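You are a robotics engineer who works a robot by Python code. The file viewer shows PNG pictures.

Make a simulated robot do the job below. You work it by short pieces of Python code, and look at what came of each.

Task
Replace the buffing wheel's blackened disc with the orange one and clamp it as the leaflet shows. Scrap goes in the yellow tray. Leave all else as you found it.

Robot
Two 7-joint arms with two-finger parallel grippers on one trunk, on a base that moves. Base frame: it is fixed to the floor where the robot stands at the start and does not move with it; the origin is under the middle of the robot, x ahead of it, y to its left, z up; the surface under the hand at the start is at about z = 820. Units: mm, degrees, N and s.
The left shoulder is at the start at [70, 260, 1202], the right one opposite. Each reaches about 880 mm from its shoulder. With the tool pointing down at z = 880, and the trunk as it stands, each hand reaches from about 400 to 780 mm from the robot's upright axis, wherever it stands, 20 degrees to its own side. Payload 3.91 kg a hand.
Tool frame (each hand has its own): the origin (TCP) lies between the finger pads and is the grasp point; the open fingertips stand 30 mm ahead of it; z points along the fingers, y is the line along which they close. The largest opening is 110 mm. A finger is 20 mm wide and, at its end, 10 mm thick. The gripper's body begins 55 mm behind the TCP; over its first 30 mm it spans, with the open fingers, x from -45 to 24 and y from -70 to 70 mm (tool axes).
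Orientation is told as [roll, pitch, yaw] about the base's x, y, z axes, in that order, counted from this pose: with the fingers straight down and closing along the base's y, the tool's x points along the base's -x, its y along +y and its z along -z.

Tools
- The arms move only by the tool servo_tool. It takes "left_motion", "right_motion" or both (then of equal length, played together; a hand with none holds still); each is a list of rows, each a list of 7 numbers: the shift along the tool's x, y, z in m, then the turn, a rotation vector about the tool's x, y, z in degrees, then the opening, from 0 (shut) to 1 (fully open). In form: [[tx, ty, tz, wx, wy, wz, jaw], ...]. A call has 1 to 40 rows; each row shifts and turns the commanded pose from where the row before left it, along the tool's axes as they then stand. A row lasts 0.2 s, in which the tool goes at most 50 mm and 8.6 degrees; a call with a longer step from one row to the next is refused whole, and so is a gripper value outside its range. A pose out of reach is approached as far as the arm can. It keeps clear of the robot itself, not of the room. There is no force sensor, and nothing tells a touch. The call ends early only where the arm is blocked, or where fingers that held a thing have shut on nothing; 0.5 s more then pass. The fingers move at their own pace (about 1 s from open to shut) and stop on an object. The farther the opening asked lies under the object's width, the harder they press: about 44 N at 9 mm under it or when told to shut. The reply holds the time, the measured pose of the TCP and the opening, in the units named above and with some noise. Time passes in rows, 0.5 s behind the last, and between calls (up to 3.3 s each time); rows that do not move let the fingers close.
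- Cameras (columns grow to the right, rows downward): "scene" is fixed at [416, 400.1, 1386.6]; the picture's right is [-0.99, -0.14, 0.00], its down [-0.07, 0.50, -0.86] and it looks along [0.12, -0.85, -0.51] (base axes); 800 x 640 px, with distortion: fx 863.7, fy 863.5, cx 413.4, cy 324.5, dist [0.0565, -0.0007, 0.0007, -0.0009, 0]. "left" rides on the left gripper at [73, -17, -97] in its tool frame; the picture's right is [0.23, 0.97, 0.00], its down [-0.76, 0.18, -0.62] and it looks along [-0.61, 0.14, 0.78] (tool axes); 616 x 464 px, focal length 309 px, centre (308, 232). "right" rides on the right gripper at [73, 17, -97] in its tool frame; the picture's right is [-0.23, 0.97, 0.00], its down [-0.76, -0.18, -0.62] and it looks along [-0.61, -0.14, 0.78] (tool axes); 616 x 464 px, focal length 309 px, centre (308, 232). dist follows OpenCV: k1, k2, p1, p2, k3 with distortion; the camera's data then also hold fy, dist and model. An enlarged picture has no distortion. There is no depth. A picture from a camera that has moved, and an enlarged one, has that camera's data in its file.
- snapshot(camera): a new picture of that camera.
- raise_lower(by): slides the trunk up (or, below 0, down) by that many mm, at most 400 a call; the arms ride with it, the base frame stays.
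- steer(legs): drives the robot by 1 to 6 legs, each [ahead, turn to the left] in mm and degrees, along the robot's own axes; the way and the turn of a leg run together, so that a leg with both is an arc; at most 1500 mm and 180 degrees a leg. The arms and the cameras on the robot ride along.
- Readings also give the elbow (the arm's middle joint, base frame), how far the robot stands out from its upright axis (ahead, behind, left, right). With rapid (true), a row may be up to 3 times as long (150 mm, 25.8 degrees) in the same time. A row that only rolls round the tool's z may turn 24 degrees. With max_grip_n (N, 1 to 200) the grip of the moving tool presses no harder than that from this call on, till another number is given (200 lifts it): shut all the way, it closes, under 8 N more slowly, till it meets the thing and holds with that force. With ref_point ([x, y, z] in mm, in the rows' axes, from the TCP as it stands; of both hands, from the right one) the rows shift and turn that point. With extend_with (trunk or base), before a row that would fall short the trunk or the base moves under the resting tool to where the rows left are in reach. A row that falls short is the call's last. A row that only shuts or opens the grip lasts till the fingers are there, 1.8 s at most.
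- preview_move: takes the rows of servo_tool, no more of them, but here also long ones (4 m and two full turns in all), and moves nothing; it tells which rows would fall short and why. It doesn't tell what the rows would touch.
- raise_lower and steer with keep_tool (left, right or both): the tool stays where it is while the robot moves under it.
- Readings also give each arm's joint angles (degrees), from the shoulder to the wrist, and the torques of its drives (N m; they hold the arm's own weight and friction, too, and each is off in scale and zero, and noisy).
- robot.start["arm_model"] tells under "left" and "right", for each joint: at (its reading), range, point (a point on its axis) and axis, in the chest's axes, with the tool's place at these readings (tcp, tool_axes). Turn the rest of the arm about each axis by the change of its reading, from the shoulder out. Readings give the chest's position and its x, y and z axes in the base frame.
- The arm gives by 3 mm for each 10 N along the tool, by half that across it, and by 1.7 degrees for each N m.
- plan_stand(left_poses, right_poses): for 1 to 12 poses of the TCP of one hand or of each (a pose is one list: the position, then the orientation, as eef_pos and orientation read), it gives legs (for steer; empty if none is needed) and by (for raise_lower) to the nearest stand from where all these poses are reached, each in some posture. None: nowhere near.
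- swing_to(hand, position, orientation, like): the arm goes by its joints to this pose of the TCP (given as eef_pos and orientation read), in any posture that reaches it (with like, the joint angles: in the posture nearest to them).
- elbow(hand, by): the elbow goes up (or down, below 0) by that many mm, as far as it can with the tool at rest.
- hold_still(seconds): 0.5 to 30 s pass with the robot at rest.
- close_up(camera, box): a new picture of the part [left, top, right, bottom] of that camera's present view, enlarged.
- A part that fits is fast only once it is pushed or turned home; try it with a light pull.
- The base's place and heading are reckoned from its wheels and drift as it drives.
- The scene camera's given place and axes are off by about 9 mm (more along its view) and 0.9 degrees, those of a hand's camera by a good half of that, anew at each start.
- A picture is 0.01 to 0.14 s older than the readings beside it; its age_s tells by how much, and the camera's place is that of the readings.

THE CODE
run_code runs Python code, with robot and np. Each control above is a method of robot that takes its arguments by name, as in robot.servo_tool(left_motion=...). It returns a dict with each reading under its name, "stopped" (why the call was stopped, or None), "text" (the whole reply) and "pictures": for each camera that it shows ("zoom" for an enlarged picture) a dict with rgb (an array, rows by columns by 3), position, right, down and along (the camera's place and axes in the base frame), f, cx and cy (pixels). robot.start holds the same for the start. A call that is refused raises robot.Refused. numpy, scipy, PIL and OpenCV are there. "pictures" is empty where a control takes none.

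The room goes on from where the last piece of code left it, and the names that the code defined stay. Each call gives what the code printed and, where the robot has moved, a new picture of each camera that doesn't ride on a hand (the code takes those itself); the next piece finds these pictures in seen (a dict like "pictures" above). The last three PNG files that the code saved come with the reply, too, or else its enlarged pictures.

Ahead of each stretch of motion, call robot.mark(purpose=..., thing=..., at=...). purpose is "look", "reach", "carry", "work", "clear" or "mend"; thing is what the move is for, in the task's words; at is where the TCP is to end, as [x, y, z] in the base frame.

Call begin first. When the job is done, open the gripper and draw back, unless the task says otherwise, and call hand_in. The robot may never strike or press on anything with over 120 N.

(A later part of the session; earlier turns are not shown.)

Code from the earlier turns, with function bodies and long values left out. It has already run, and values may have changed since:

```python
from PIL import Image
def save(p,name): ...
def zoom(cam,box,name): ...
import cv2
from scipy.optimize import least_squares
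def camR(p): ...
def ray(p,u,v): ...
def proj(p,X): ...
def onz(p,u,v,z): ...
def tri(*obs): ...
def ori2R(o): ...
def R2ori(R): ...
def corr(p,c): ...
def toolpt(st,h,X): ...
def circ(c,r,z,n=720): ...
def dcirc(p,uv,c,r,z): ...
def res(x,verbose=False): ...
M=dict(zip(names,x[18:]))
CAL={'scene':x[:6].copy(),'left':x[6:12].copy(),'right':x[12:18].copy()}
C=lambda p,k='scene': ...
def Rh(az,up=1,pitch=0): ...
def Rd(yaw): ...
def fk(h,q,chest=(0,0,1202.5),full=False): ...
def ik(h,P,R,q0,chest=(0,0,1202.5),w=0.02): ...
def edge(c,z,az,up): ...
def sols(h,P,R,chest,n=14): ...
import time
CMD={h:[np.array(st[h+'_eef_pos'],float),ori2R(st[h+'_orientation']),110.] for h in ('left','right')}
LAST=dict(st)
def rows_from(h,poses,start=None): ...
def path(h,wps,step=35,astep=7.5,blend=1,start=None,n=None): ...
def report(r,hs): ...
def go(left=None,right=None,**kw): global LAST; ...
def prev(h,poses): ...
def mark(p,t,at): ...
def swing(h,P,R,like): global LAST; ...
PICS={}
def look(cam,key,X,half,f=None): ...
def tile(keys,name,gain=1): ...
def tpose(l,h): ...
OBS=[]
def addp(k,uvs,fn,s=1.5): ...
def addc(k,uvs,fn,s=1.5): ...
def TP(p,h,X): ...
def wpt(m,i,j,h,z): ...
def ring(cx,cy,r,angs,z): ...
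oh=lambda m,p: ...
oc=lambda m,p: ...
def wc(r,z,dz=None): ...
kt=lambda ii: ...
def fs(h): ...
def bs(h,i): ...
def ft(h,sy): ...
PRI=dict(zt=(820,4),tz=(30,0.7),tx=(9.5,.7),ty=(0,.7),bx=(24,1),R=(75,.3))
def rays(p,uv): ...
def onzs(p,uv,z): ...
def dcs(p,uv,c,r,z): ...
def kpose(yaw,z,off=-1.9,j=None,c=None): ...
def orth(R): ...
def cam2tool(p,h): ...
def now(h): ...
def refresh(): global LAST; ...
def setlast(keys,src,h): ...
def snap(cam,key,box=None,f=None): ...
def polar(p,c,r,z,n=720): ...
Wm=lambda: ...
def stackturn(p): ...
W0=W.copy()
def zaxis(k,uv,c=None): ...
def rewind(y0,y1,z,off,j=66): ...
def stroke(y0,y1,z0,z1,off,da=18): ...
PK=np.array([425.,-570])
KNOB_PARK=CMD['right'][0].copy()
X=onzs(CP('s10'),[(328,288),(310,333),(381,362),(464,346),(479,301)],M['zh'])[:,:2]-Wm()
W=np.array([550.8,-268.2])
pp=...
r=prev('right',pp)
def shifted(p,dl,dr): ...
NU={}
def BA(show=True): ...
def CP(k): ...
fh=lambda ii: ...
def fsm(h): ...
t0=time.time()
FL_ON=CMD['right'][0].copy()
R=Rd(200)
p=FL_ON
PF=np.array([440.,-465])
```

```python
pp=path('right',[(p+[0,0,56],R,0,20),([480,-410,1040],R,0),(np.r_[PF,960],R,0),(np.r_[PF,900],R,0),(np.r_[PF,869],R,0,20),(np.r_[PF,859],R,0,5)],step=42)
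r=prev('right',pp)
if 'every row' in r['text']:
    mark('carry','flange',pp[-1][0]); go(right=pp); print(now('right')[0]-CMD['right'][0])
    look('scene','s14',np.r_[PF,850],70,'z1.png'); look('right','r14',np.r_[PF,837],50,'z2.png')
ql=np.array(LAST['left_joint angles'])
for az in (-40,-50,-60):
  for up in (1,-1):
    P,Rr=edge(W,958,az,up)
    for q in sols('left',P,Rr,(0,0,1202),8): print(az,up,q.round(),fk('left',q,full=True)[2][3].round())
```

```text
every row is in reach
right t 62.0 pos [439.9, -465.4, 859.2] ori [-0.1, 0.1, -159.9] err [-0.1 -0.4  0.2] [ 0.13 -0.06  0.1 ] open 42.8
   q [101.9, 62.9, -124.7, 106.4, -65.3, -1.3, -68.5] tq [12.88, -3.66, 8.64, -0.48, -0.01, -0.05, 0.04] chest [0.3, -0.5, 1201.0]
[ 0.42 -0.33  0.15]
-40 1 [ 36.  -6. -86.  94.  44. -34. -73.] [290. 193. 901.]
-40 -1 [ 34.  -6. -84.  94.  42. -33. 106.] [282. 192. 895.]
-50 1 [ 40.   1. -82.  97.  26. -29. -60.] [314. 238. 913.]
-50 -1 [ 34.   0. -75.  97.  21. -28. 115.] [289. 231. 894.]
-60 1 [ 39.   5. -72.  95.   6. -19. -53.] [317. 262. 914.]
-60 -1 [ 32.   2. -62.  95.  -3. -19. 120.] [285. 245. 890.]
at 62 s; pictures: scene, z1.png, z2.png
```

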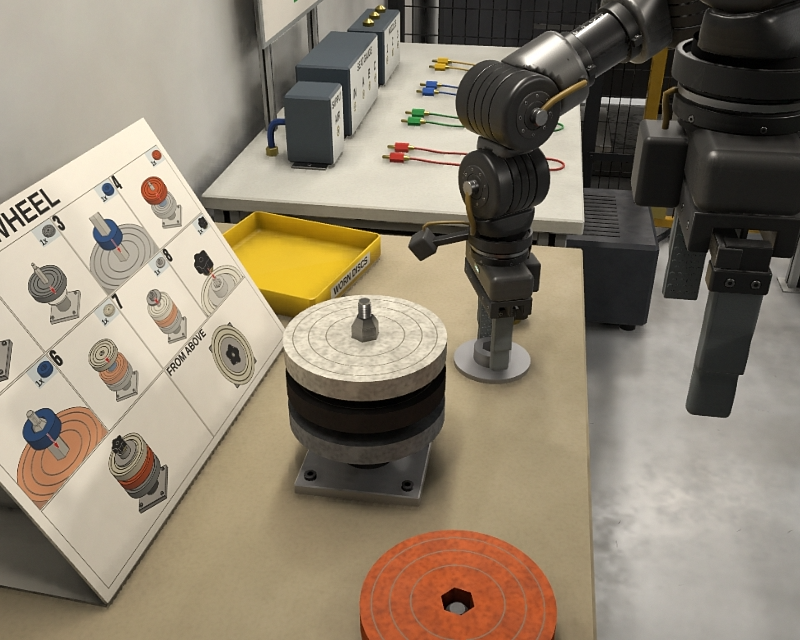

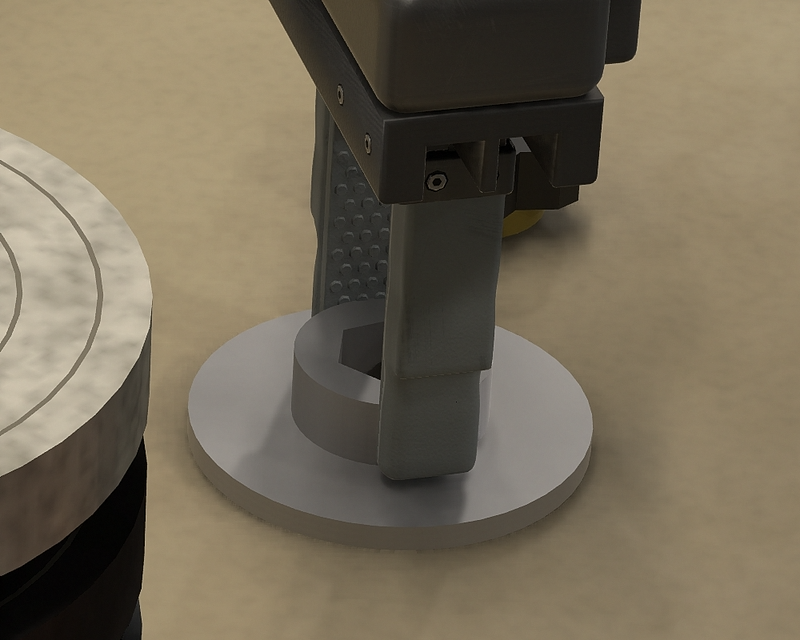

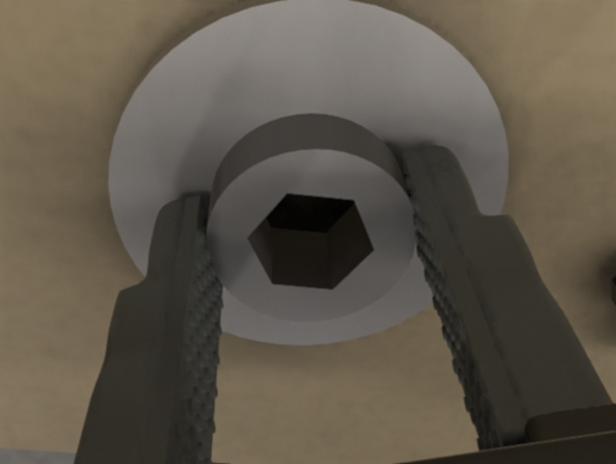

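```python
FL_PARK=CMD['right'][0].copy(); p=FL_PARK; R=Rd(200)
mark('clear','flange',[490,-420,1040])
go(right=[(p,R,66)]+path('right',[(p+[0,0,45],R,66,22),([490,-420,1040],R,66)],start=(p,R,66),step=42))
look('scene','s15f',np.r_[PF,850],70,'z1.png'); look('scene','s15',np.r_[W0,980],40,'z2.png'); snap('right','r15',None,'z3.png')
Rw=Rh(-50,1)
for rr,z in ((150,985),(190,1010)):
    P=np.r_[W,z]-rr*Rw[:,2]; qw,e=ik('left',P,Rw,np.array([40,1,-82,97,26,-29,-60.])); print(qw,e)
    for s in np.linspace(0,1,9):
        P_,R_,pts=fk('left',ql+(qw-ql)*s,full=True); print(P_.round(),R_[:,2],pts[3].round())
pp=path('left',[(P,Rw,28),(np.r_[W,958]-125*Rw[:,2],Rw,28),(np.r_[W,958]-76*Rw[:,2],Rw,28)]); prev('left',pp);
```

```text
right t 64.4 pos [491.1, -418.9, 1041.2] ori [-0.2, -0.1, -159.9] err [1.1 1.1 1.2] [0.15 0.16 0.1 ] open 65.7
   q [128.0, 50.7, -129.6, 104.8, -75.7, 20.2, -61.6] tq [15.12, -9.25, 8.57, -2.39, 0.13, 0.06, 0.0] chest [-0.5, 1.0, 1201.7]
[ 35.14   7.61 -80.44 112.81  28.34 -35.99 -68.22] 0.0002313588752376076
[ 314.  -40. 1155.] [ 0. -0. -1.] [ 348.  206. 1456.]
[ 297.  -97. 1123.] [-0.2  -0.27 -0.94] [ 395.  216. 1393.]
[ 278. -151. 1114.] [-0.36 -0.52 -0.77] [ 429.  225. 1321.]
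[ 273. -194. 1123.] [-0.44 -0.74 -0.51] [ 446.  234. 1243.]
[ 289. -223. 1139.] [-0.39 -0.9  -0.21] [ 447.  243. 1164.]
[ 327. -233. 1143.] [-0.2  -0.98  0.05] [ 431.  252. 1086.]
[ 379. -224. 1123.] [ 0.09 -0.98  0.18] [ 399.  262. 1013.]
[ 428. -196. 1070.] [ 0.4  -0.9   0.17] [352. 271. 948.]
[ 454. -153.  985.] [ 0.64 -0.77  0.  ] [292. 280. 895.]
[ 32.9   10.51 -79.23 122.88  30.24 -41.42 -73.71] 0.0005042148844903472
[ 314.  -40. 1155.] [ 0. -0. -1.] [ 348.  206. 1456.]
[ 293.  -94. 1120.] [-0.2  -0.27 -0.94] [ 396.  218. 1391.]
[ 269. -144. 1112.] [-0.37 -0.53 -0.76] [ 430.  230. 1318.]
[ 257. -184. 1124.] [-0.45 -0.75 -0.49] [ 447.  241. 1238.]
[ 268. -208. 1145.] [-0.4  -0.9  -0.18] [ 447.  253. 1157.]
[ 304. -213. 1156.] [-0.2  -0.98  0.09] [ 428.  264. 1077.]
[ 355. -199. 1141.] [ 0.09 -0.97  0.22] [ 393.  276. 1004.]
[ 403. -167. 1092.] [ 0.41 -0.89  0.19] [343. 288. 940.]
[ 429. -123. 1010.] [ 0.64 -0.77  0.  ] [280. 299. 889.]
left hand would fall short: row 6, 7, 8, 9, 10, 11, 12, 13, 14, 15, 16, 17, 18, 19, 20, 21, 22, 23 (row 6: the arm would meet the robot's body; short by 10.0 mm and 7.0 degrees; another posture of the arm reaches the last pose; with extend_with the robot looks for a place from which the rows are in reach)
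at 64 s; pictures: scene, z1.png, z2.png, z3.png
```

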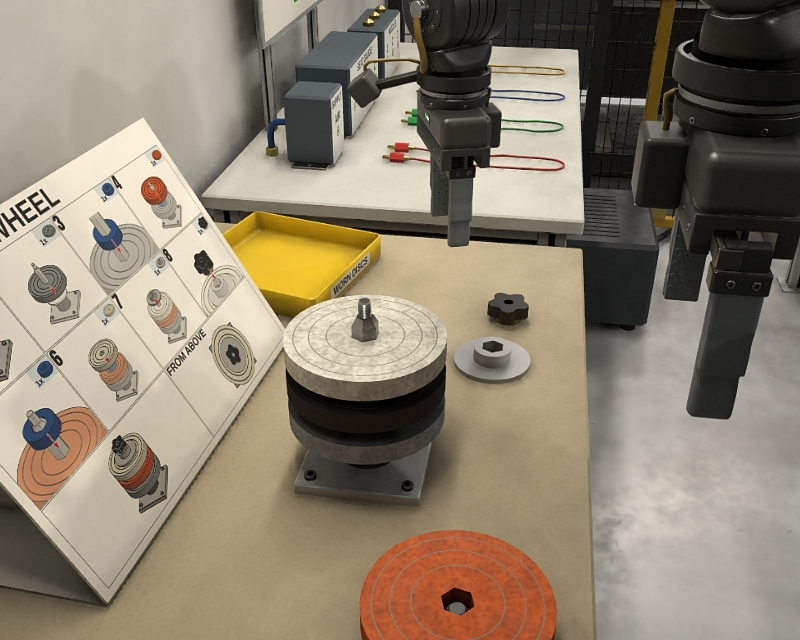

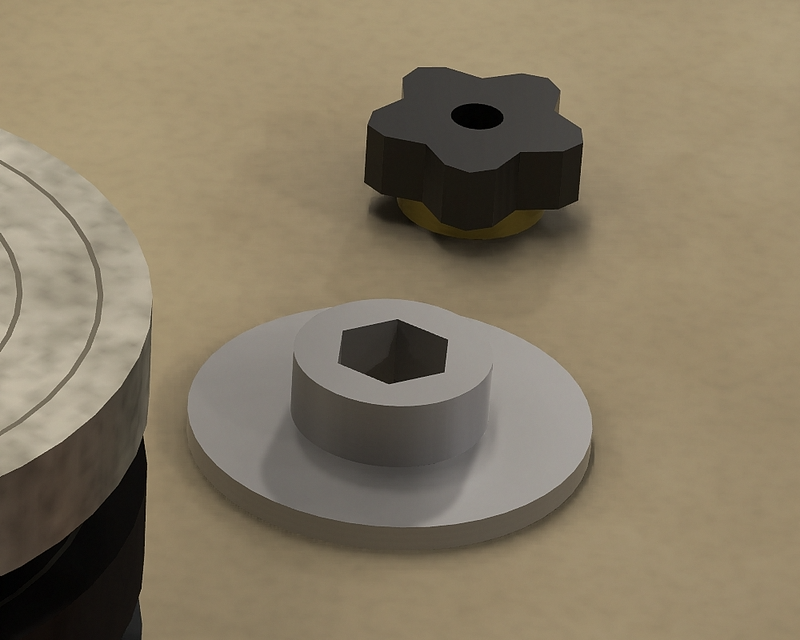

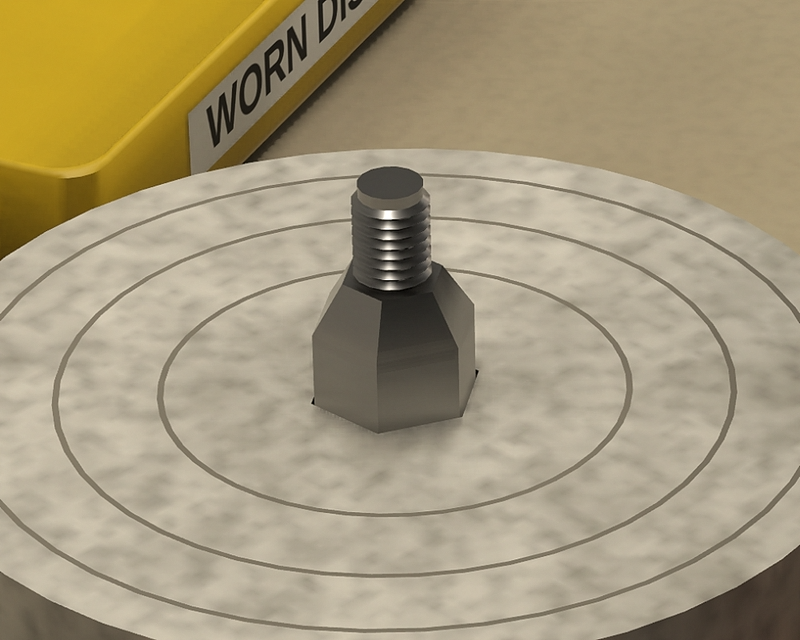

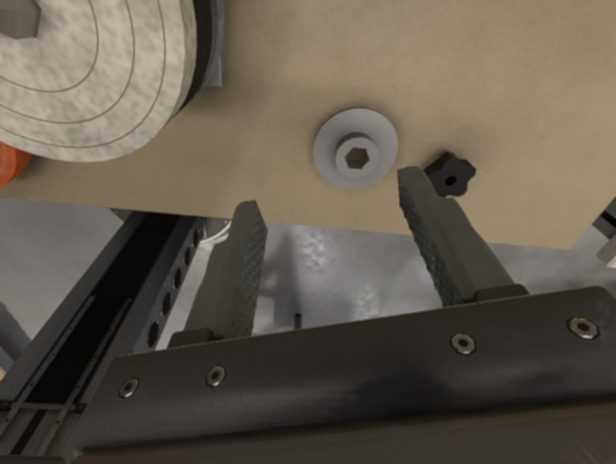

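```python
P=np.r_[W,985]-150*Rw[:,2]; qw,e=ik('left',P,Rw,np.array([42,5,-86,105,28,-33,-62.])); print(qw)
ZW=M['zw']-10
mark('reach','white disc',np.r_[W,ZW]-78*Rw[:,2])
swing('left',P,Rw,qw)
pp=path('left',[(np.r_[W,ZW+2]-128*Rw[:,2],Rw,27),(np.r_[W,ZW+0.5]-114*Rw[:,2],Rw,27,7)],step=12); pp=[(a,b,27) for a,b,c in pp]
go(left=pp+pp[-1:]); print(LAST['left_elbow'],now('left')[0]-CMD['left'][0])
snap('left','l16',None,'z1.png'); look('left','l16z',np.r_[W,ZW]-80*Rw[:,2],40,'z2.png'); look('scene','s16',np.r_[W,ZW]-100*Rw[:,2],70,'z3.png')
```

```text
[ 35.75   7.73 -81.23 112.78  29.03 -36.09 -67.88]
Traceback (most recent call last):
  File "code31", line 4, in <module>
    swing('left',P,Rw,qw)
    ~~~~~^^^^^^^^^^^^^^^^
  File "code11", line 3, in swing
    r=robot.swing_to(hand=h,position=[float(v) for v in P],orientation=[float(v) for v in R2ori(R)],like=[float(v) for v in like]); LAST=r
Refused: it found no way there; nothing moved
at 64 s; pictures: scene
```

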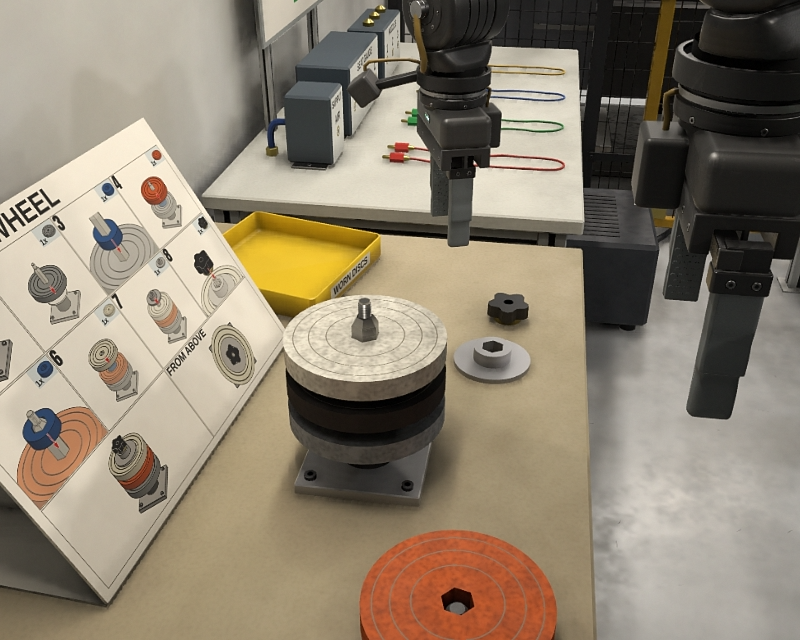

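```python
def jpath(h,q0,q1,Pend,Rend,j,n=20,chest=(0,0,1202)):
    P0,R0_,_=CMD[h]; a,ra=fk(h,q0,chest); b,rb=fk(h,q1,chest); out=[]
    for s in np.linspace(0,1,n+1)[1:]:
        p,r=fk(h,q0+(q1-q0)*s,chest); out.append((p+(P0-a)*(1-s)+(Pend-b)*s,orth(r),j))
    out[-1]=(np.array(Pend),Rend,j); return out
tail=lambda Rw:[(np.r_[W,ZW]-114*Rw[:,2],Rw,27),(np.r_[W,ZW]-78*Rw[:,2],Rw,27),(np.r_[W,ZW+70]-78*Rw[:,2],Rw,27)]
prev('left',jpath('left',ql,qw,P,Rw,27)+tail(Rw))
print(robot.plan_stand(left_poses=[list(map(float,np.r_[P,R2ori(Rw)]))])['text'],R2ori(Rw))
for az in (-45,-60,-75):
    Rx=Rh(az,1); Px=np.r_[W,1000]-150*Rx[:,2]
    print(az); prev('left',path('left',[(Px,Rx,27)])+tail(Rx))
    prev('left',path('left',[([450,-130,1080],Rh(az,1,55),27),(Px,Rx,27)])+tail(Rx))
```

```text
every row is in reach
legs: []
by: 0.0 [  90.    0. -140.]
-45
left hand would fall short: row 5, 6, 7, 8, 9, 10, 11, 12, 13, 14, 15, 16, 17, 18, 19, 20, 21, 22, 23 (row 5: the arm would meet the robot's body; short by 12.0 mm and 7.0 degrees; another posture of the arm reaches the last pose; with extend_with the robot looks for a place from which the rows are in reach)
left hand would fall short: row 6, 7, 8, 9, 10, 11, 12, 13, 14, 15, 16, 17, 18, 19, 20, 21, 22, 23, 24, 25, 26, 27, 28, 29 (row 6: the arm would meet the robot's body; short by 5.0 mm and 4.0 degrees; another posture of the arm reaches the last pose; with extend_with the robot looks for a place from which the rows are in reach)
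-60
left hand would fall short: row 7, 8, 9, 10, 11, 12, 13, 14, 15, 16, 17, 18, 19, 20, 21, 22, 23, 24, 25 (row 7: the arm would meet the robot's body; short by 11.0 mm and 7.0 degrees; another posture of the arm reaches the last pose; with extend_with the robot looks for a place from which the rows are in reach)
left hand would fall short: row 7, 8, 9, 10, 11, 12, 13, 14, 15, 16, 17, 18, 19, 20, 21, 22, 23, 24, 25, 26, 27, 28, 29, 30, 31 (row 7: the arm would meet the robot's body; short by 11.0 mm and 9.0 degrees; another posture of the arm reaches the last pose; with extend_with the robot looks for a place from which the rows are in reach)
-75
left hand would fall short: row 10, 11, 12, 13, 14, 15, 16, 17, 18, 19, 20, 21, 22, 23, 24, 25, 26 (row 10: the arm would meet the robot's body; short by 12.0 mm and 7.0 degrees; another posture of the arm reaches the last pose; with extend_with the robot looks for a place from which the rows are in reach)
left hand would fall short: row 7, 8, 9, 10, 11, 12, 13, 14, 15, 16, 17, 18, 19, 20, 21, 22, 23, 24, 25, 26, 27, 28, 29, 30, 31, 32, 33 (row 7: the arm would meet the robot's body; short by 9.0 mm and 8.0 degrees; another posture of the arm reaches the last pose; with extend_with the robot looks for a place from which the rows are in reach)
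at 64 s; pictures: scene
```

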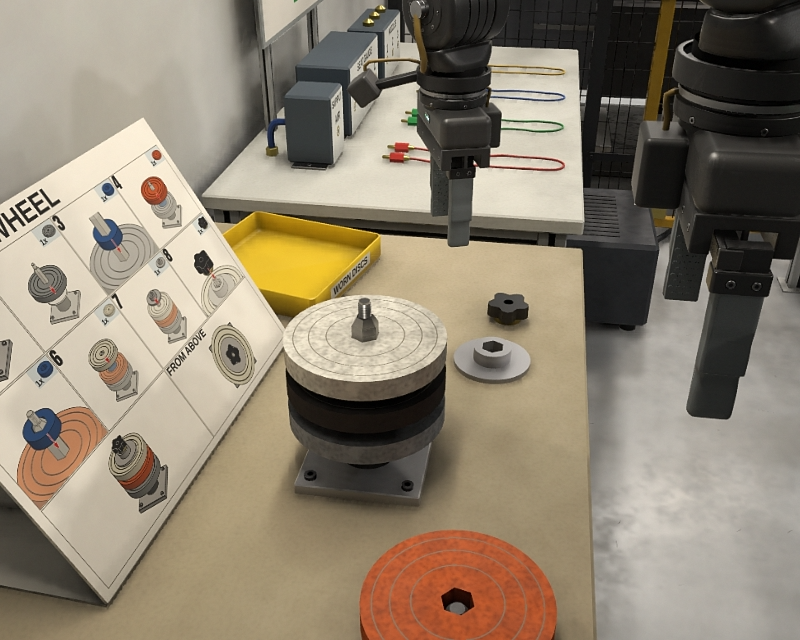

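```python
wps=jpath('left',ql,qw,P,Rw,27)+[(np.r_[W,ZW+2]-128*Rw[:,2],Rw,27,14),(np.r_[W,ZW+0.5]-114*Rw[:,2],Rw,27,6)]
pp=path('left',wps,step=35,astep=8); pp=[(a,b,27) for a,b,c in pp]; print(len(pp))
r=prev('left',pp)
if 'every row' in r['text']:
    mark('reach','white disc',pp[-1][0])
    go(left=pp+pp[-1:]); print(LAST['left_elbow'],now('left')[0]-CMD['left'][0])
    snap('left','l16',None,'z1.png'); look('left','l16z',np.r_[W,ZW]-80*Rw[:,2],40,'z2.png'); look('scene','s16',np.r_[W,ZW]-100*Rw[:,2],70,'z3.png')
```

```text
32
every row is in reach
left t 71.2 pos [477.6, -181.9, 960.3] ori [90.1, 0.0, -140.0] err [ 0.08 -1.03  2.12] [-0.08 -0.06 -0.  ] open 26.4
   q [22.7, -0.5, -62.4, 103.4, 11.2, -27.7, -75.1] tq [11.99, -8.58, 2.87, 6.84, 0.47, 0.87, 0.07] chest [-0.9, -1.7, 1202.3]
[229.3, 228.4, 857.1] [-2.58 -2.52 -0.66]
at 71 s; pictures: scene, z1.png, z2.png, z3.png
```

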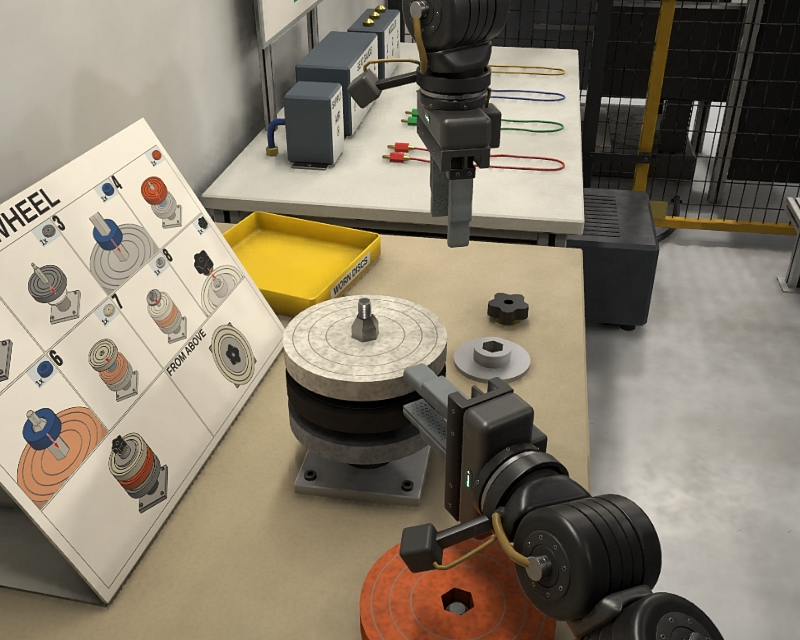

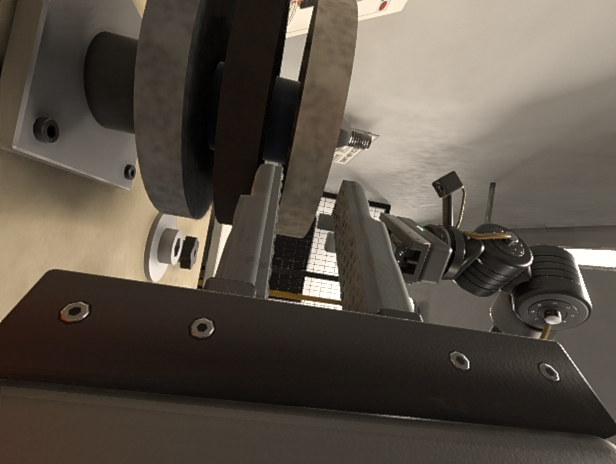

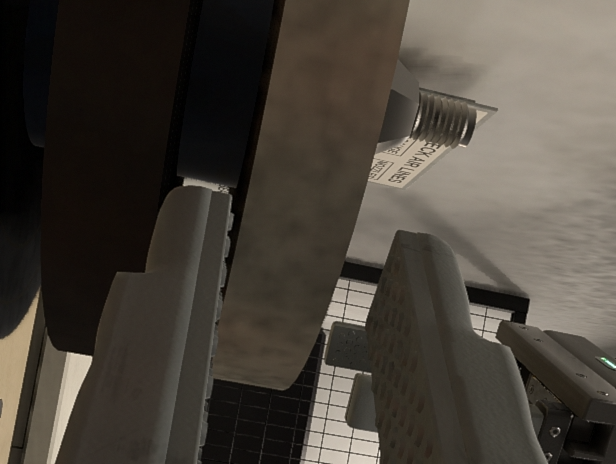

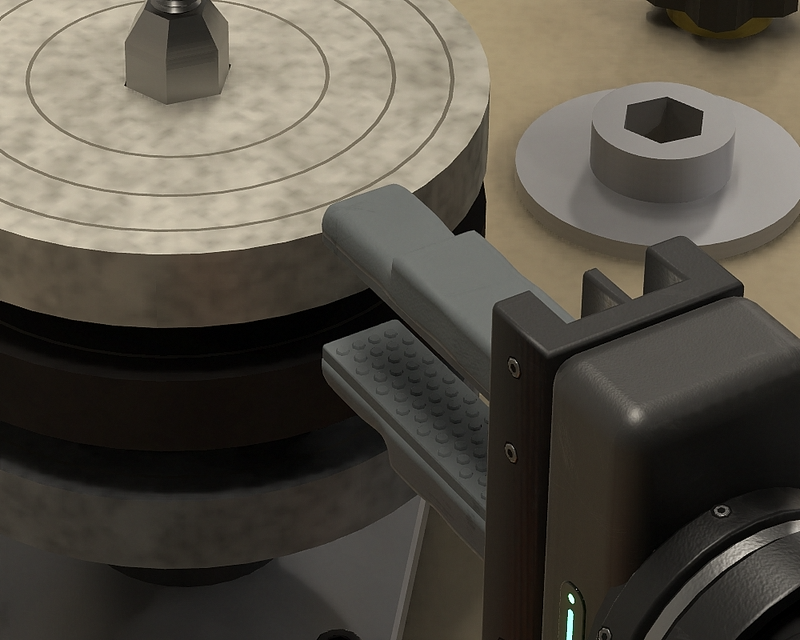

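```python
def overlay(k,curves,f,gamma=1.5,scale=1):
    p=CP(k); im=(255*(np.asarray(p['rgb'])/255.)**(1/gamma)).astype(np.uint8); im=cv2.resize(im,None,fx=scale,fy=scale,interpolation=cv2.INTER_CUBIC)
    for c in curves:
        for u,v in proj(p,c):
            if abs(u)<3000 and abs(v)<3000: cv2.circle(im,(int(round((u+.5)*scale-.5)),int(round((v+.5)*scale-.5))),1,(0,255,0),-1)
    Image.fromarray(im).save(f)
addc('l16z',[(284,0),(262,100),(240,200)],wc('R','zw','th'),2); addc('l16z',[(409,0),(384,125),(345,260)],wc('R','zw'),2)
addp('l16z',(397,230),ft('left',1),2)
addp('s16',(514,368),bs('left',3),2); addp('s16',(511,453),bs('left',2),2); addp('s16',(324,345),ft('left',-1),3)
BA()
A=np.arange(0,360,3.); w=Wm()
overlay('l16z',[ring(*w,75,A,z) for z in (M['zw'],M['zw']-20,M['zbl'],M['zbl']-20)]+[ring(*w,5,A[::4],M['zs'])],'z1.png',2,1.5)
print(tpose(CP('l16z')['last'],'left')[0],CMD['left'][0])
```

```text
{'scene': array([ 6.33, -3.71,  8.  ,  0.78,  0.02,  0.39]), 'left': array([-2.27, -0.07,  1.82,  0.  , -0.19, -0.27]), 'right': array([-9.15, -6.72, -3.04, -0.18, -0.11, -0.59])}
wx 550.8±0.3; wy -268.5±0.3; pa -0.4±0.3; bh 47.0±0.4; zb 835.9±0.9; ph 59.5±0.4; zp 830.6±1.0; zt 820.9±1.3; ox 442.0±0.5; oy -68.5±0.5; oz 861.5±0.8; oa 1.7±0.6; hr 13.4±0.1; R 74.9±0.2; zw 967.4±0.6; th 20.2±0.4; fr 45.0±0.2; zf 973.7±0.6; sx 5.5±0.1; sy 70.6±0.9; sz -48.3±0.7; zk 1013.5±0.6; zbl 932.8±1.0; zg 897.9±1.0; hubr 22.1±0.3; zh 989.7±0.6; kr 26.9±0.1; ka 53.9±0.3; bx 23.5±0.2; b1 25.2±0.2; b2 45.9±0.2; bz -64.1±0.6; tx 9.6±0.3; ty 0.9±0.2; tz 29.7±0.5; t1x 669.3±1.3; t1y -517.7±2.0; t1z 855.7±1.7; ha 30.5±0.5; zs 1003.4±0.6; pkx 428.4±0.7; pky -570.4±1.0; pkz 843.3±1.1; pka 50.0±0.0
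[('zl3', [-1.2, 2.7]), ('l16z', [1.8, 3.2, 4.9]), ('l16z', [2.6, 0.9, 1.0]), ('s16', [8.2, -1.9]), ('s16', [7.7, -1.8]), ('s16', [4.6, -0.7])]
[ 475.   -183.34  957.74] [ 477.52 -180.87  958.18]
at 71 s; pictures: z1.png
```

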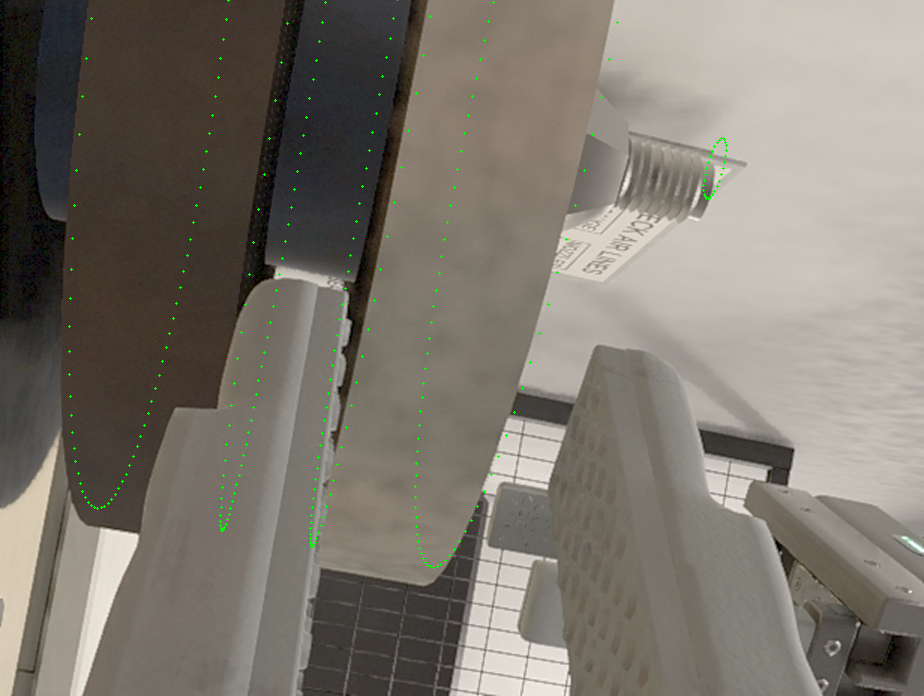

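```python
M.pop('pka',None)
def BA(its=5,quiet=False):
    nm=list(M); cams=['scene','left','right']; keys=sorted({o[1] for o in OBS})
    gid=lambda k,h:(h,)+tuple(np.round(PICS[k]['last'][h+'_eef_pos'],1))
    gs=sorted({gid(k,h) for k in keys for h in ('left','right')}); n0=18+len(nm); gi={g:n0+3*i for i,g in enumerate(gs)}
    def f(x,parts=False):
        m=dict(zip(nm,x[18:n0])); ch={}; out=[]
        for k in keys:
            a,b=gi[gid(k,'left')],gi[gid(k,'right')]; i=cams.index(PICS[k]['cam']); ch[k]=corr(shifted(PICS[k],x[a:a+3],x[b:b+3]),x[6*i:6*i+6])
        for kind,k,uv,fn,s in OBS:
            p=ch[k]; out.append((proj(p,fn(m,p))-uv).ravel()/s if kind=='p' else dcs(p,uv,*fn(m,p))/s)
        if parts: return out
        return np.r_[np.concatenate(out),x[:18]/np.r_[5,5,8,.55,.55,.55,[5,5,5,.4,.4,.4]*2],[(m[k]-v)/s for k,(v,s) in PRI.items()],x[n0:]/1.1]
    x=np.r_[np.concatenate([CAL[c] for c in cams]),[M[k] for k in nm],np.concatenate([NU.get(g,np.zeros(3)) for g in gs])]
    for it in range(its):
        r=f(x)
        if it in (0,2): J=np.array([(f(x+1e-3*e)-r)/1e-3 for e in np.eye(len(x))]).T
        w=1/np.sqrt(1+(r/2.5)**2); H=J.T@(J*w[:,None])+1e-6*np.eye(len(x)); x=x-np.linalg.solve(H,J.T@(w*r))
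    sd=np.sqrt(np.diag(np.linalg.inv(H)))
    for i,c in enumerate(cams): CAL[c]=x[6*i:6*i+6].copy()
    for g in gs: NU[g]=x[gi[g]:gi[g]+3].copy()
    M.update(zip(nm,x[18:n0]))
    if not quiet: print(CAL); print('; '.join(f'{k} {v:.1f}±{e:.1f}' for k,v,e in zip(nm,x[18:],sd[18:])))
    print([(o[1],r.round(1).tolist()) for o,r in zip(OBS,f(x,True)) if np.abs(r).max()>1.8])
addp('l16z',(472,124),lambda m,p:[m['wx'],m['wy'],m['zs']],2)
BA()
w=Wm(); overlay('l16z',[ring(*w,75,A,z) for z in (M['zw'],M['zw']-20,M['zbl'],M['zbl']-20)]+[ring(*w,5,A[::4],M['zs'])]+[ring(*w,22,A[::3],M['zbl'])],'z1.png',2,1.5)
print(tpose(CP('l16z')['last'],'left')[0],CMD['left'][0])
```

```text
{'scene': array([ 6.65, -3.58,  7.94,  0.8 ,  0.02,  0.43]), 'left': array([-2.35, -0.32,  2.19, -0.04, -0.18, -0.2 ]), 'right': array([-9.15, -6.92, -2.68, -0.23, -0.11, -0.57])}
wx 550.6±0.4; wy -268.7±0.4; pa -0.3±0.3; bh 47.0±0.3; zb 835.0±1.0; ph 59.6±0.4; zp 829.8±1.1; zt 820.0±1.3; ox 441.5±0.6; oy -68.6±0.7; oz 860.9±0.9; oa 1.8±0.5; hr 13.4±0.1; R 74.9±0.2; zw 966.9±0.7; th 20.7±0.3; fr 45.0±0.2; zf 973.1±0.7; sx 5.5±0.1; sy 70.5±0.9; sz -47.8±0.8; zk 1012.9±0.7; zbl 932.8±1.0; zg 897.8±1.1; hubr 22.1±0.3; zh 989.1±0.7; kr 26.9±0.1; ka 53.9±0.3; bx 23.6±0.2; b1 25.2±0.1; b2 45.9±0.2; bz -63.7±0.6; tx 9.7±0.3; ty 0.8±0.2; tz 30.0±0.6; t1x 669.4±1.3; t1y -518.4±2.0; t1z 854.4±1.8; ha 30.6±0.5; zs 1002.9±0.7; pkx 428.1±0.7; pky -570.3±1.3; pkz 842.9±1.3
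[('zl3', [-0.6, 2.6])]
[ 477.08 -181.25  957.77] [ 477.52 -180.87  958.18]
at 71 s; pictures: z1.png
```

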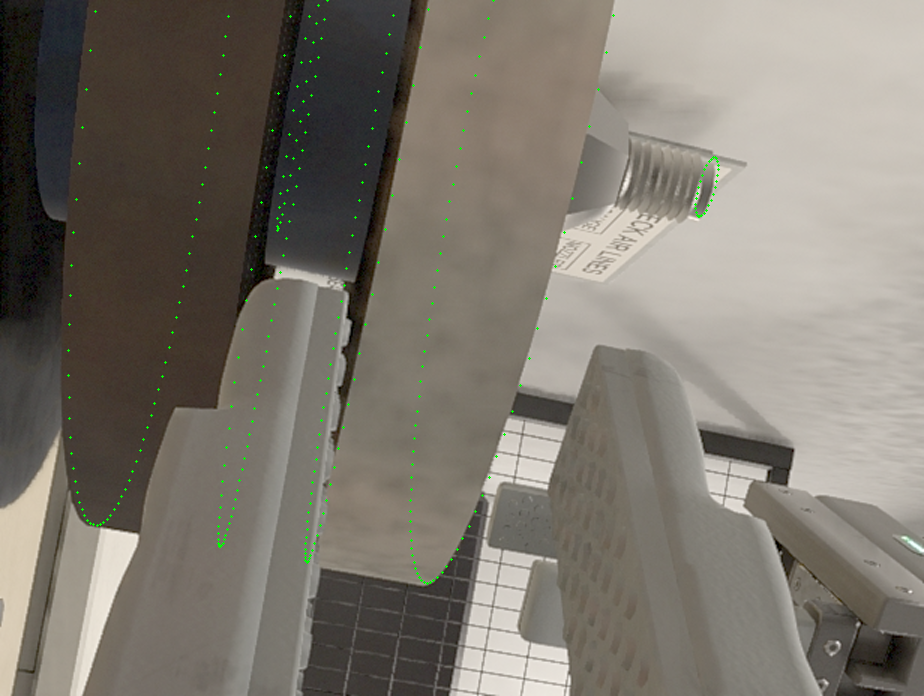

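```python
WH_ON=np.r_[W,957.1]-79*Rw[:,2]; p=WH_ON
mark('reach','white disc',p)
go(left=path('left',[(p+[0,0,0.6],Rw,27)],step=9)+[(p,Rw,27),(p,Rw,0)])
look('scene','s17',np.r_[W0,980],40,'z1.png')
mark('carry','white disc',p+[0,0,44])
go(left=path('left',[(p+[0,0,6],Rw,0,3),(p+[0,0,44],Rw,0,8)]))
look('scene','s18',np.r_[W0,1000],62,'z2.png'); look('left','l18',np.r_[W,985],60,'z3.png')
```

```text
left t 73.2 pos [499.3, -207.7, 957.7] ori [90.2, -0.1, -140.0] err [-0.72 -0.02  0.6 ] [-0.22 -0.05  0.  ] open 19.1
   q [25.4, -4.3, -61.9, 96.1, 10.3, -25.3, -73.8] tq [12.61, -9.71, 2.9, 6.64, 0.63, 0.89, -0.01] chest [-1.0, -1.4, 1202.3]
left t 75.1 pos [499.8, -207.2, 1001.9] ori [89.9, -0.2, -140.0] err [-0.22  0.48  0.8 ] [-0.05  0.22 -0.  ] open 19.1
   q [28.0, -5.4, -60.4, 101.0, 8.9, -32.9, -73.0] tq [13.86, -10.76, 3.39, 7.07, 0.79, 1.44, -0.02] chest [-0.8, -1.5, 1202.3]
at 75 s; pictures: scene, z1.png, z2.png, z3.png
```

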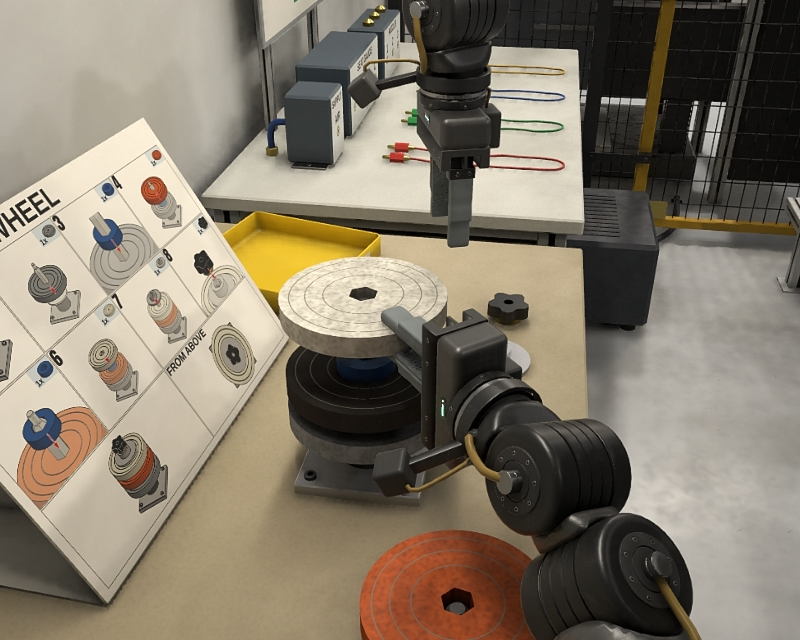

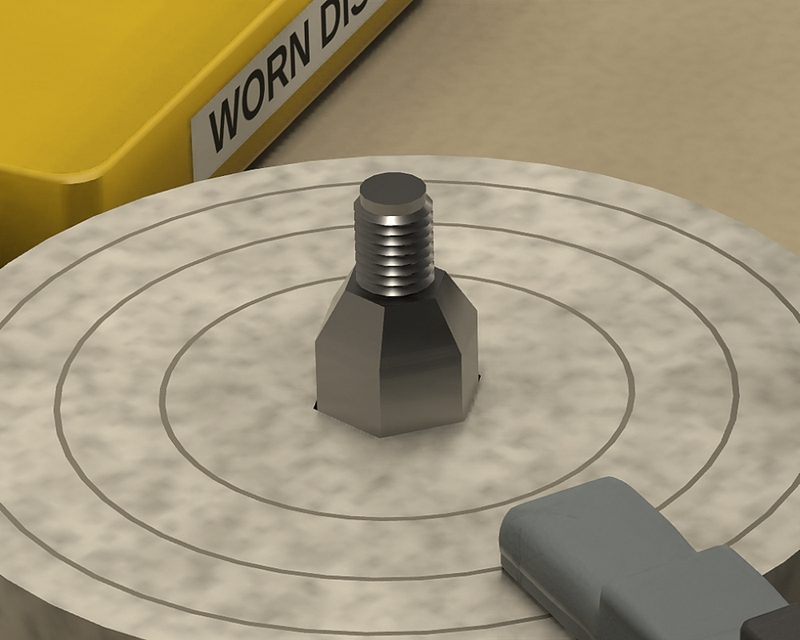

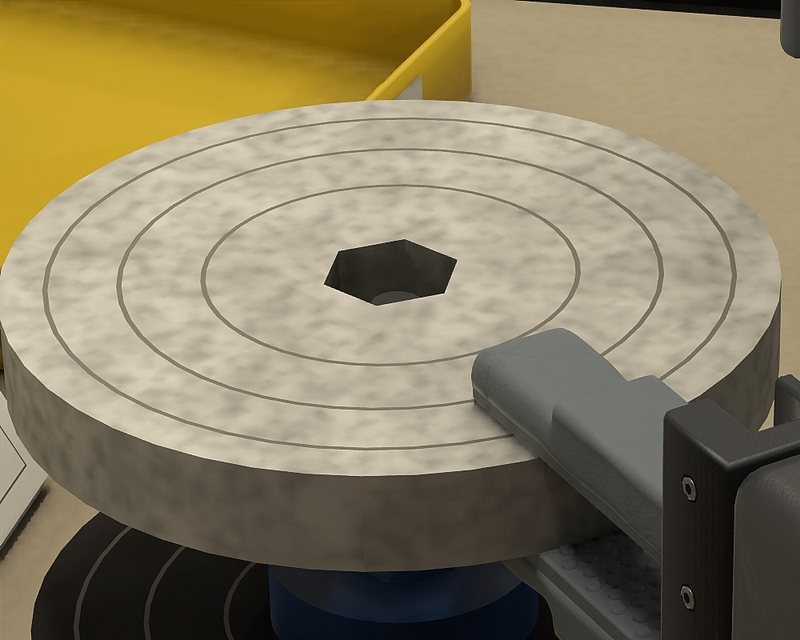

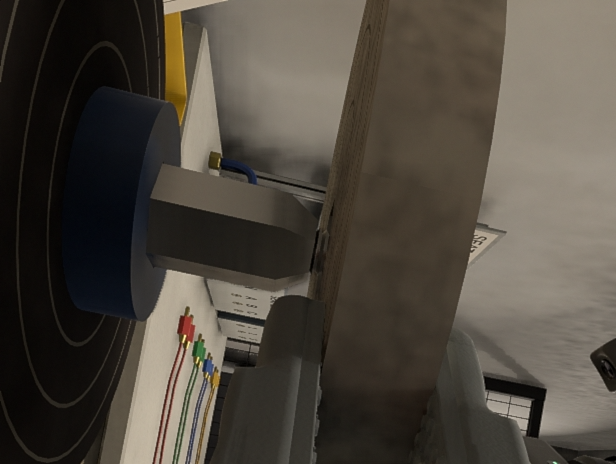

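```python
print(zaxis('s18',np.mean([(339,250),(405,239),(457,260),(444,293),(376,305),(324,284)],0)))
p=WH_ON; HOLD=np.array([520.,165,1035]); RH=Rh(-28,1)
pl_=path('left',[(p+[0,0,80],Rw,0,15),(HOLD+[-4,-40,0],RH,0,35),(HOLD,RH,0,16)])
R=Rd(200)
pr_=path('right',[([540,-295,1055],R,78),(np.r_[W,1045],R,78,25),(np.r_[W,980],R,78,22),(np.r_[W,965],R,78,8)],step=35)
pr_=[(CMD['right'][0],R,66)]*7+pr_; pr_+=pr_[-1:]
a=prev('left',pl_); b=prev('right',pr_); print(len(pl_),len(pr_))
n=max(len(pl_),len(pr_)); r=robot.preview_move(left_motion=rows_from('left',pl_+pl_[-1:]*(n-len(pl_))),right_motion=rows_from('right',pr_+pr_[-1:]*(n-len(pr_)))); print(r['text'])
if 'every row' in r['text']:
    mark('carry','white disc',HOLD); go(left=pl_,right=pr_); print(LAST['left_elbow'])
    snap('left','l19',None,'z1.png'); look('right','r19',np.r_[W,950],50,'z2.png'); look('scene','s19',np.r_[W0,965],62,'z3.png')
```

```text
[ 551.66 -268.46 1010.18]
every row is in reach
every row is in reach
15 18
every row is in reach
left t 79.1 pos [521.0, 165.8, 1035.5] ori [90.2, -0.3, -117.8] err [1.  0.8 0.5] [-0.36 -0.04  0.2 ] open 19.1
   q [19.4, 41.9, -42.8, 134.7, 12.6, -38.5, -53.5] tq [11.31, 5.19, 6.04, 5.63, 1.43, 1.15, 0.02] chest [-0.3, 0.7, 1202.5]
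right t 79.1 pos [550.0, -267.8, 964.5] ori [0.1, -0.2, -160.0] err [-0.8  0.4 -0.5] [-0.16  0.15  0.  ] open 77.9
   q [111.5, 30.2, -122.9, 97.4, -66.4, 15.6, -45.0] tq [20.22, -1.75, 8.31, -2.61, -0.03, 0.05, 0.07] chest [-0.3, 0.7, 1202.5]
[186.7, 497.8, 931.4]
at 79 s; pictures: scene, z1.png, z2.png, z3.png
```

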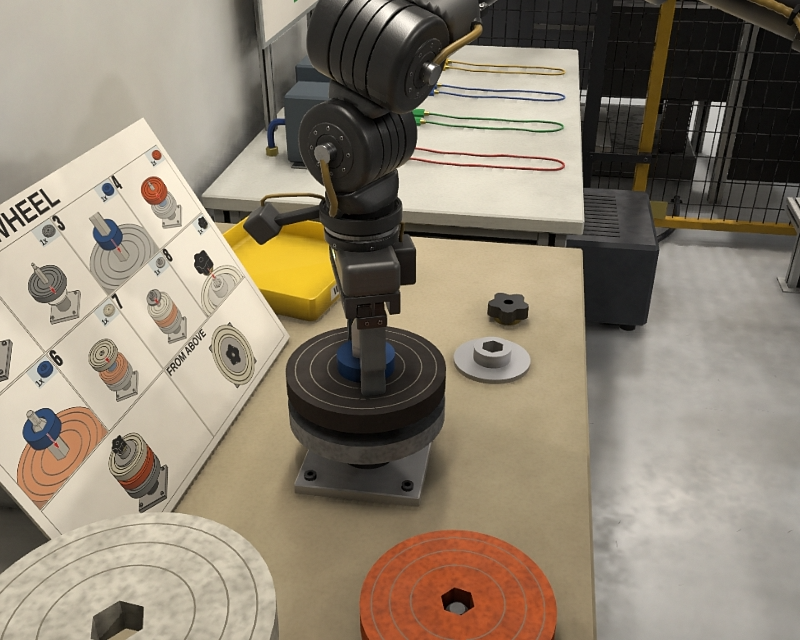

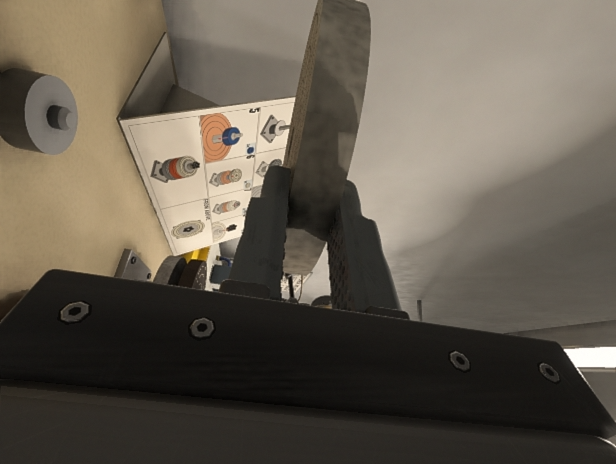

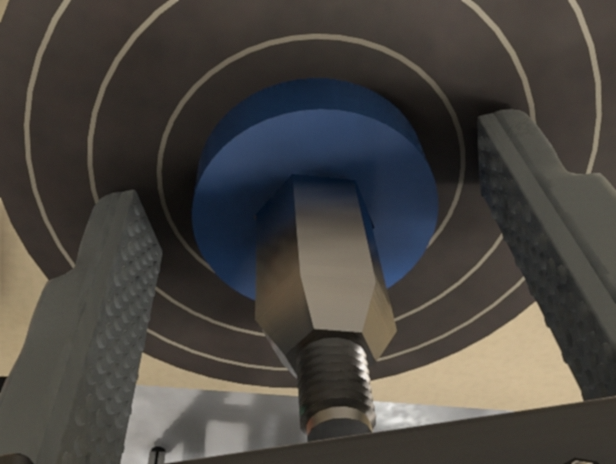

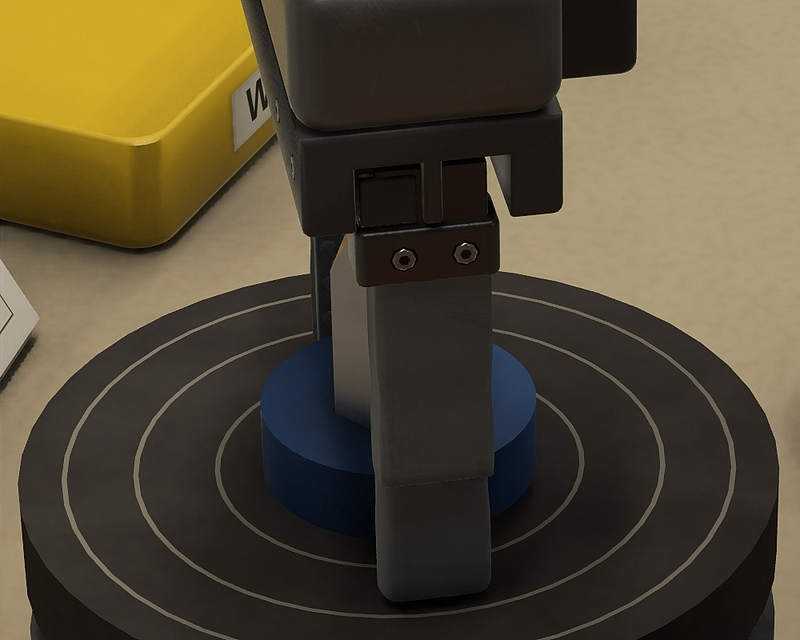

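```python
snap('left','l19lf',[190,85,320,185],'z1.png'); snap('left','l19d',[220,0,440,165])
X=onzs(CP('s19'),[(261,407),(537,402)],946.5); print(X.mean(0),np.linalg.norm(X[0]-X[1]))
SP_ON=CMD['right'][0].copy(); R=Rd(200); p=SP_ON; PS=np.array([420.,-360]); zsp=SP_ON[2]-(931.5-819.3)
pp=[(p,R,0)]+path('right',[(p+[0,0,6],R,0,3),(p+[0,0,56],R,0,10),(p+[0,0,92],R,0,20),([460,-335,1045],R,0),(np.r_[PS,975],R,0),(np.r_[PS,895],R,0),(np.r_[PS,zsp+10],R,0,20),(np.r_[PS,zsp],R,0,5)],step=38,start=(p,R,0))
r=prev('right',pp)
if 'every row' in r['text']:
    mark('carry','blue spacer',pp[-1][0]); go(right=pp); print(now('right')[0]-CMD['right'][0])
    look('scene','s20',np.r_[PS,850],70,'z2.png'); look('right','r20',np.r_[PS,837],50,'z3.png')
```

```text
[ 550.32 -267.26  946.5 ] 53.93688608432477
every row is in reach
right t 84.3 pos [420.3, -360.2, 852.2] ori [0.1, -0.2, -160.0] err [ 0.3 -0.2 -0.6] [-0.16  0.15  0.  ] open 52.4
   q [97.8, 52.6, -122.1, 119.1, -65.1, -7.9, -46.5] tq [15.08, -1.82, 7.66, 1.17, -0.05, 0.03, 0.03] chest [-0.1, 0.6, 1202.7]
[ 1.39 -0.34 -0.65]
at 84 s; pictures: scene, z1.png, z2.png, z3.png
```

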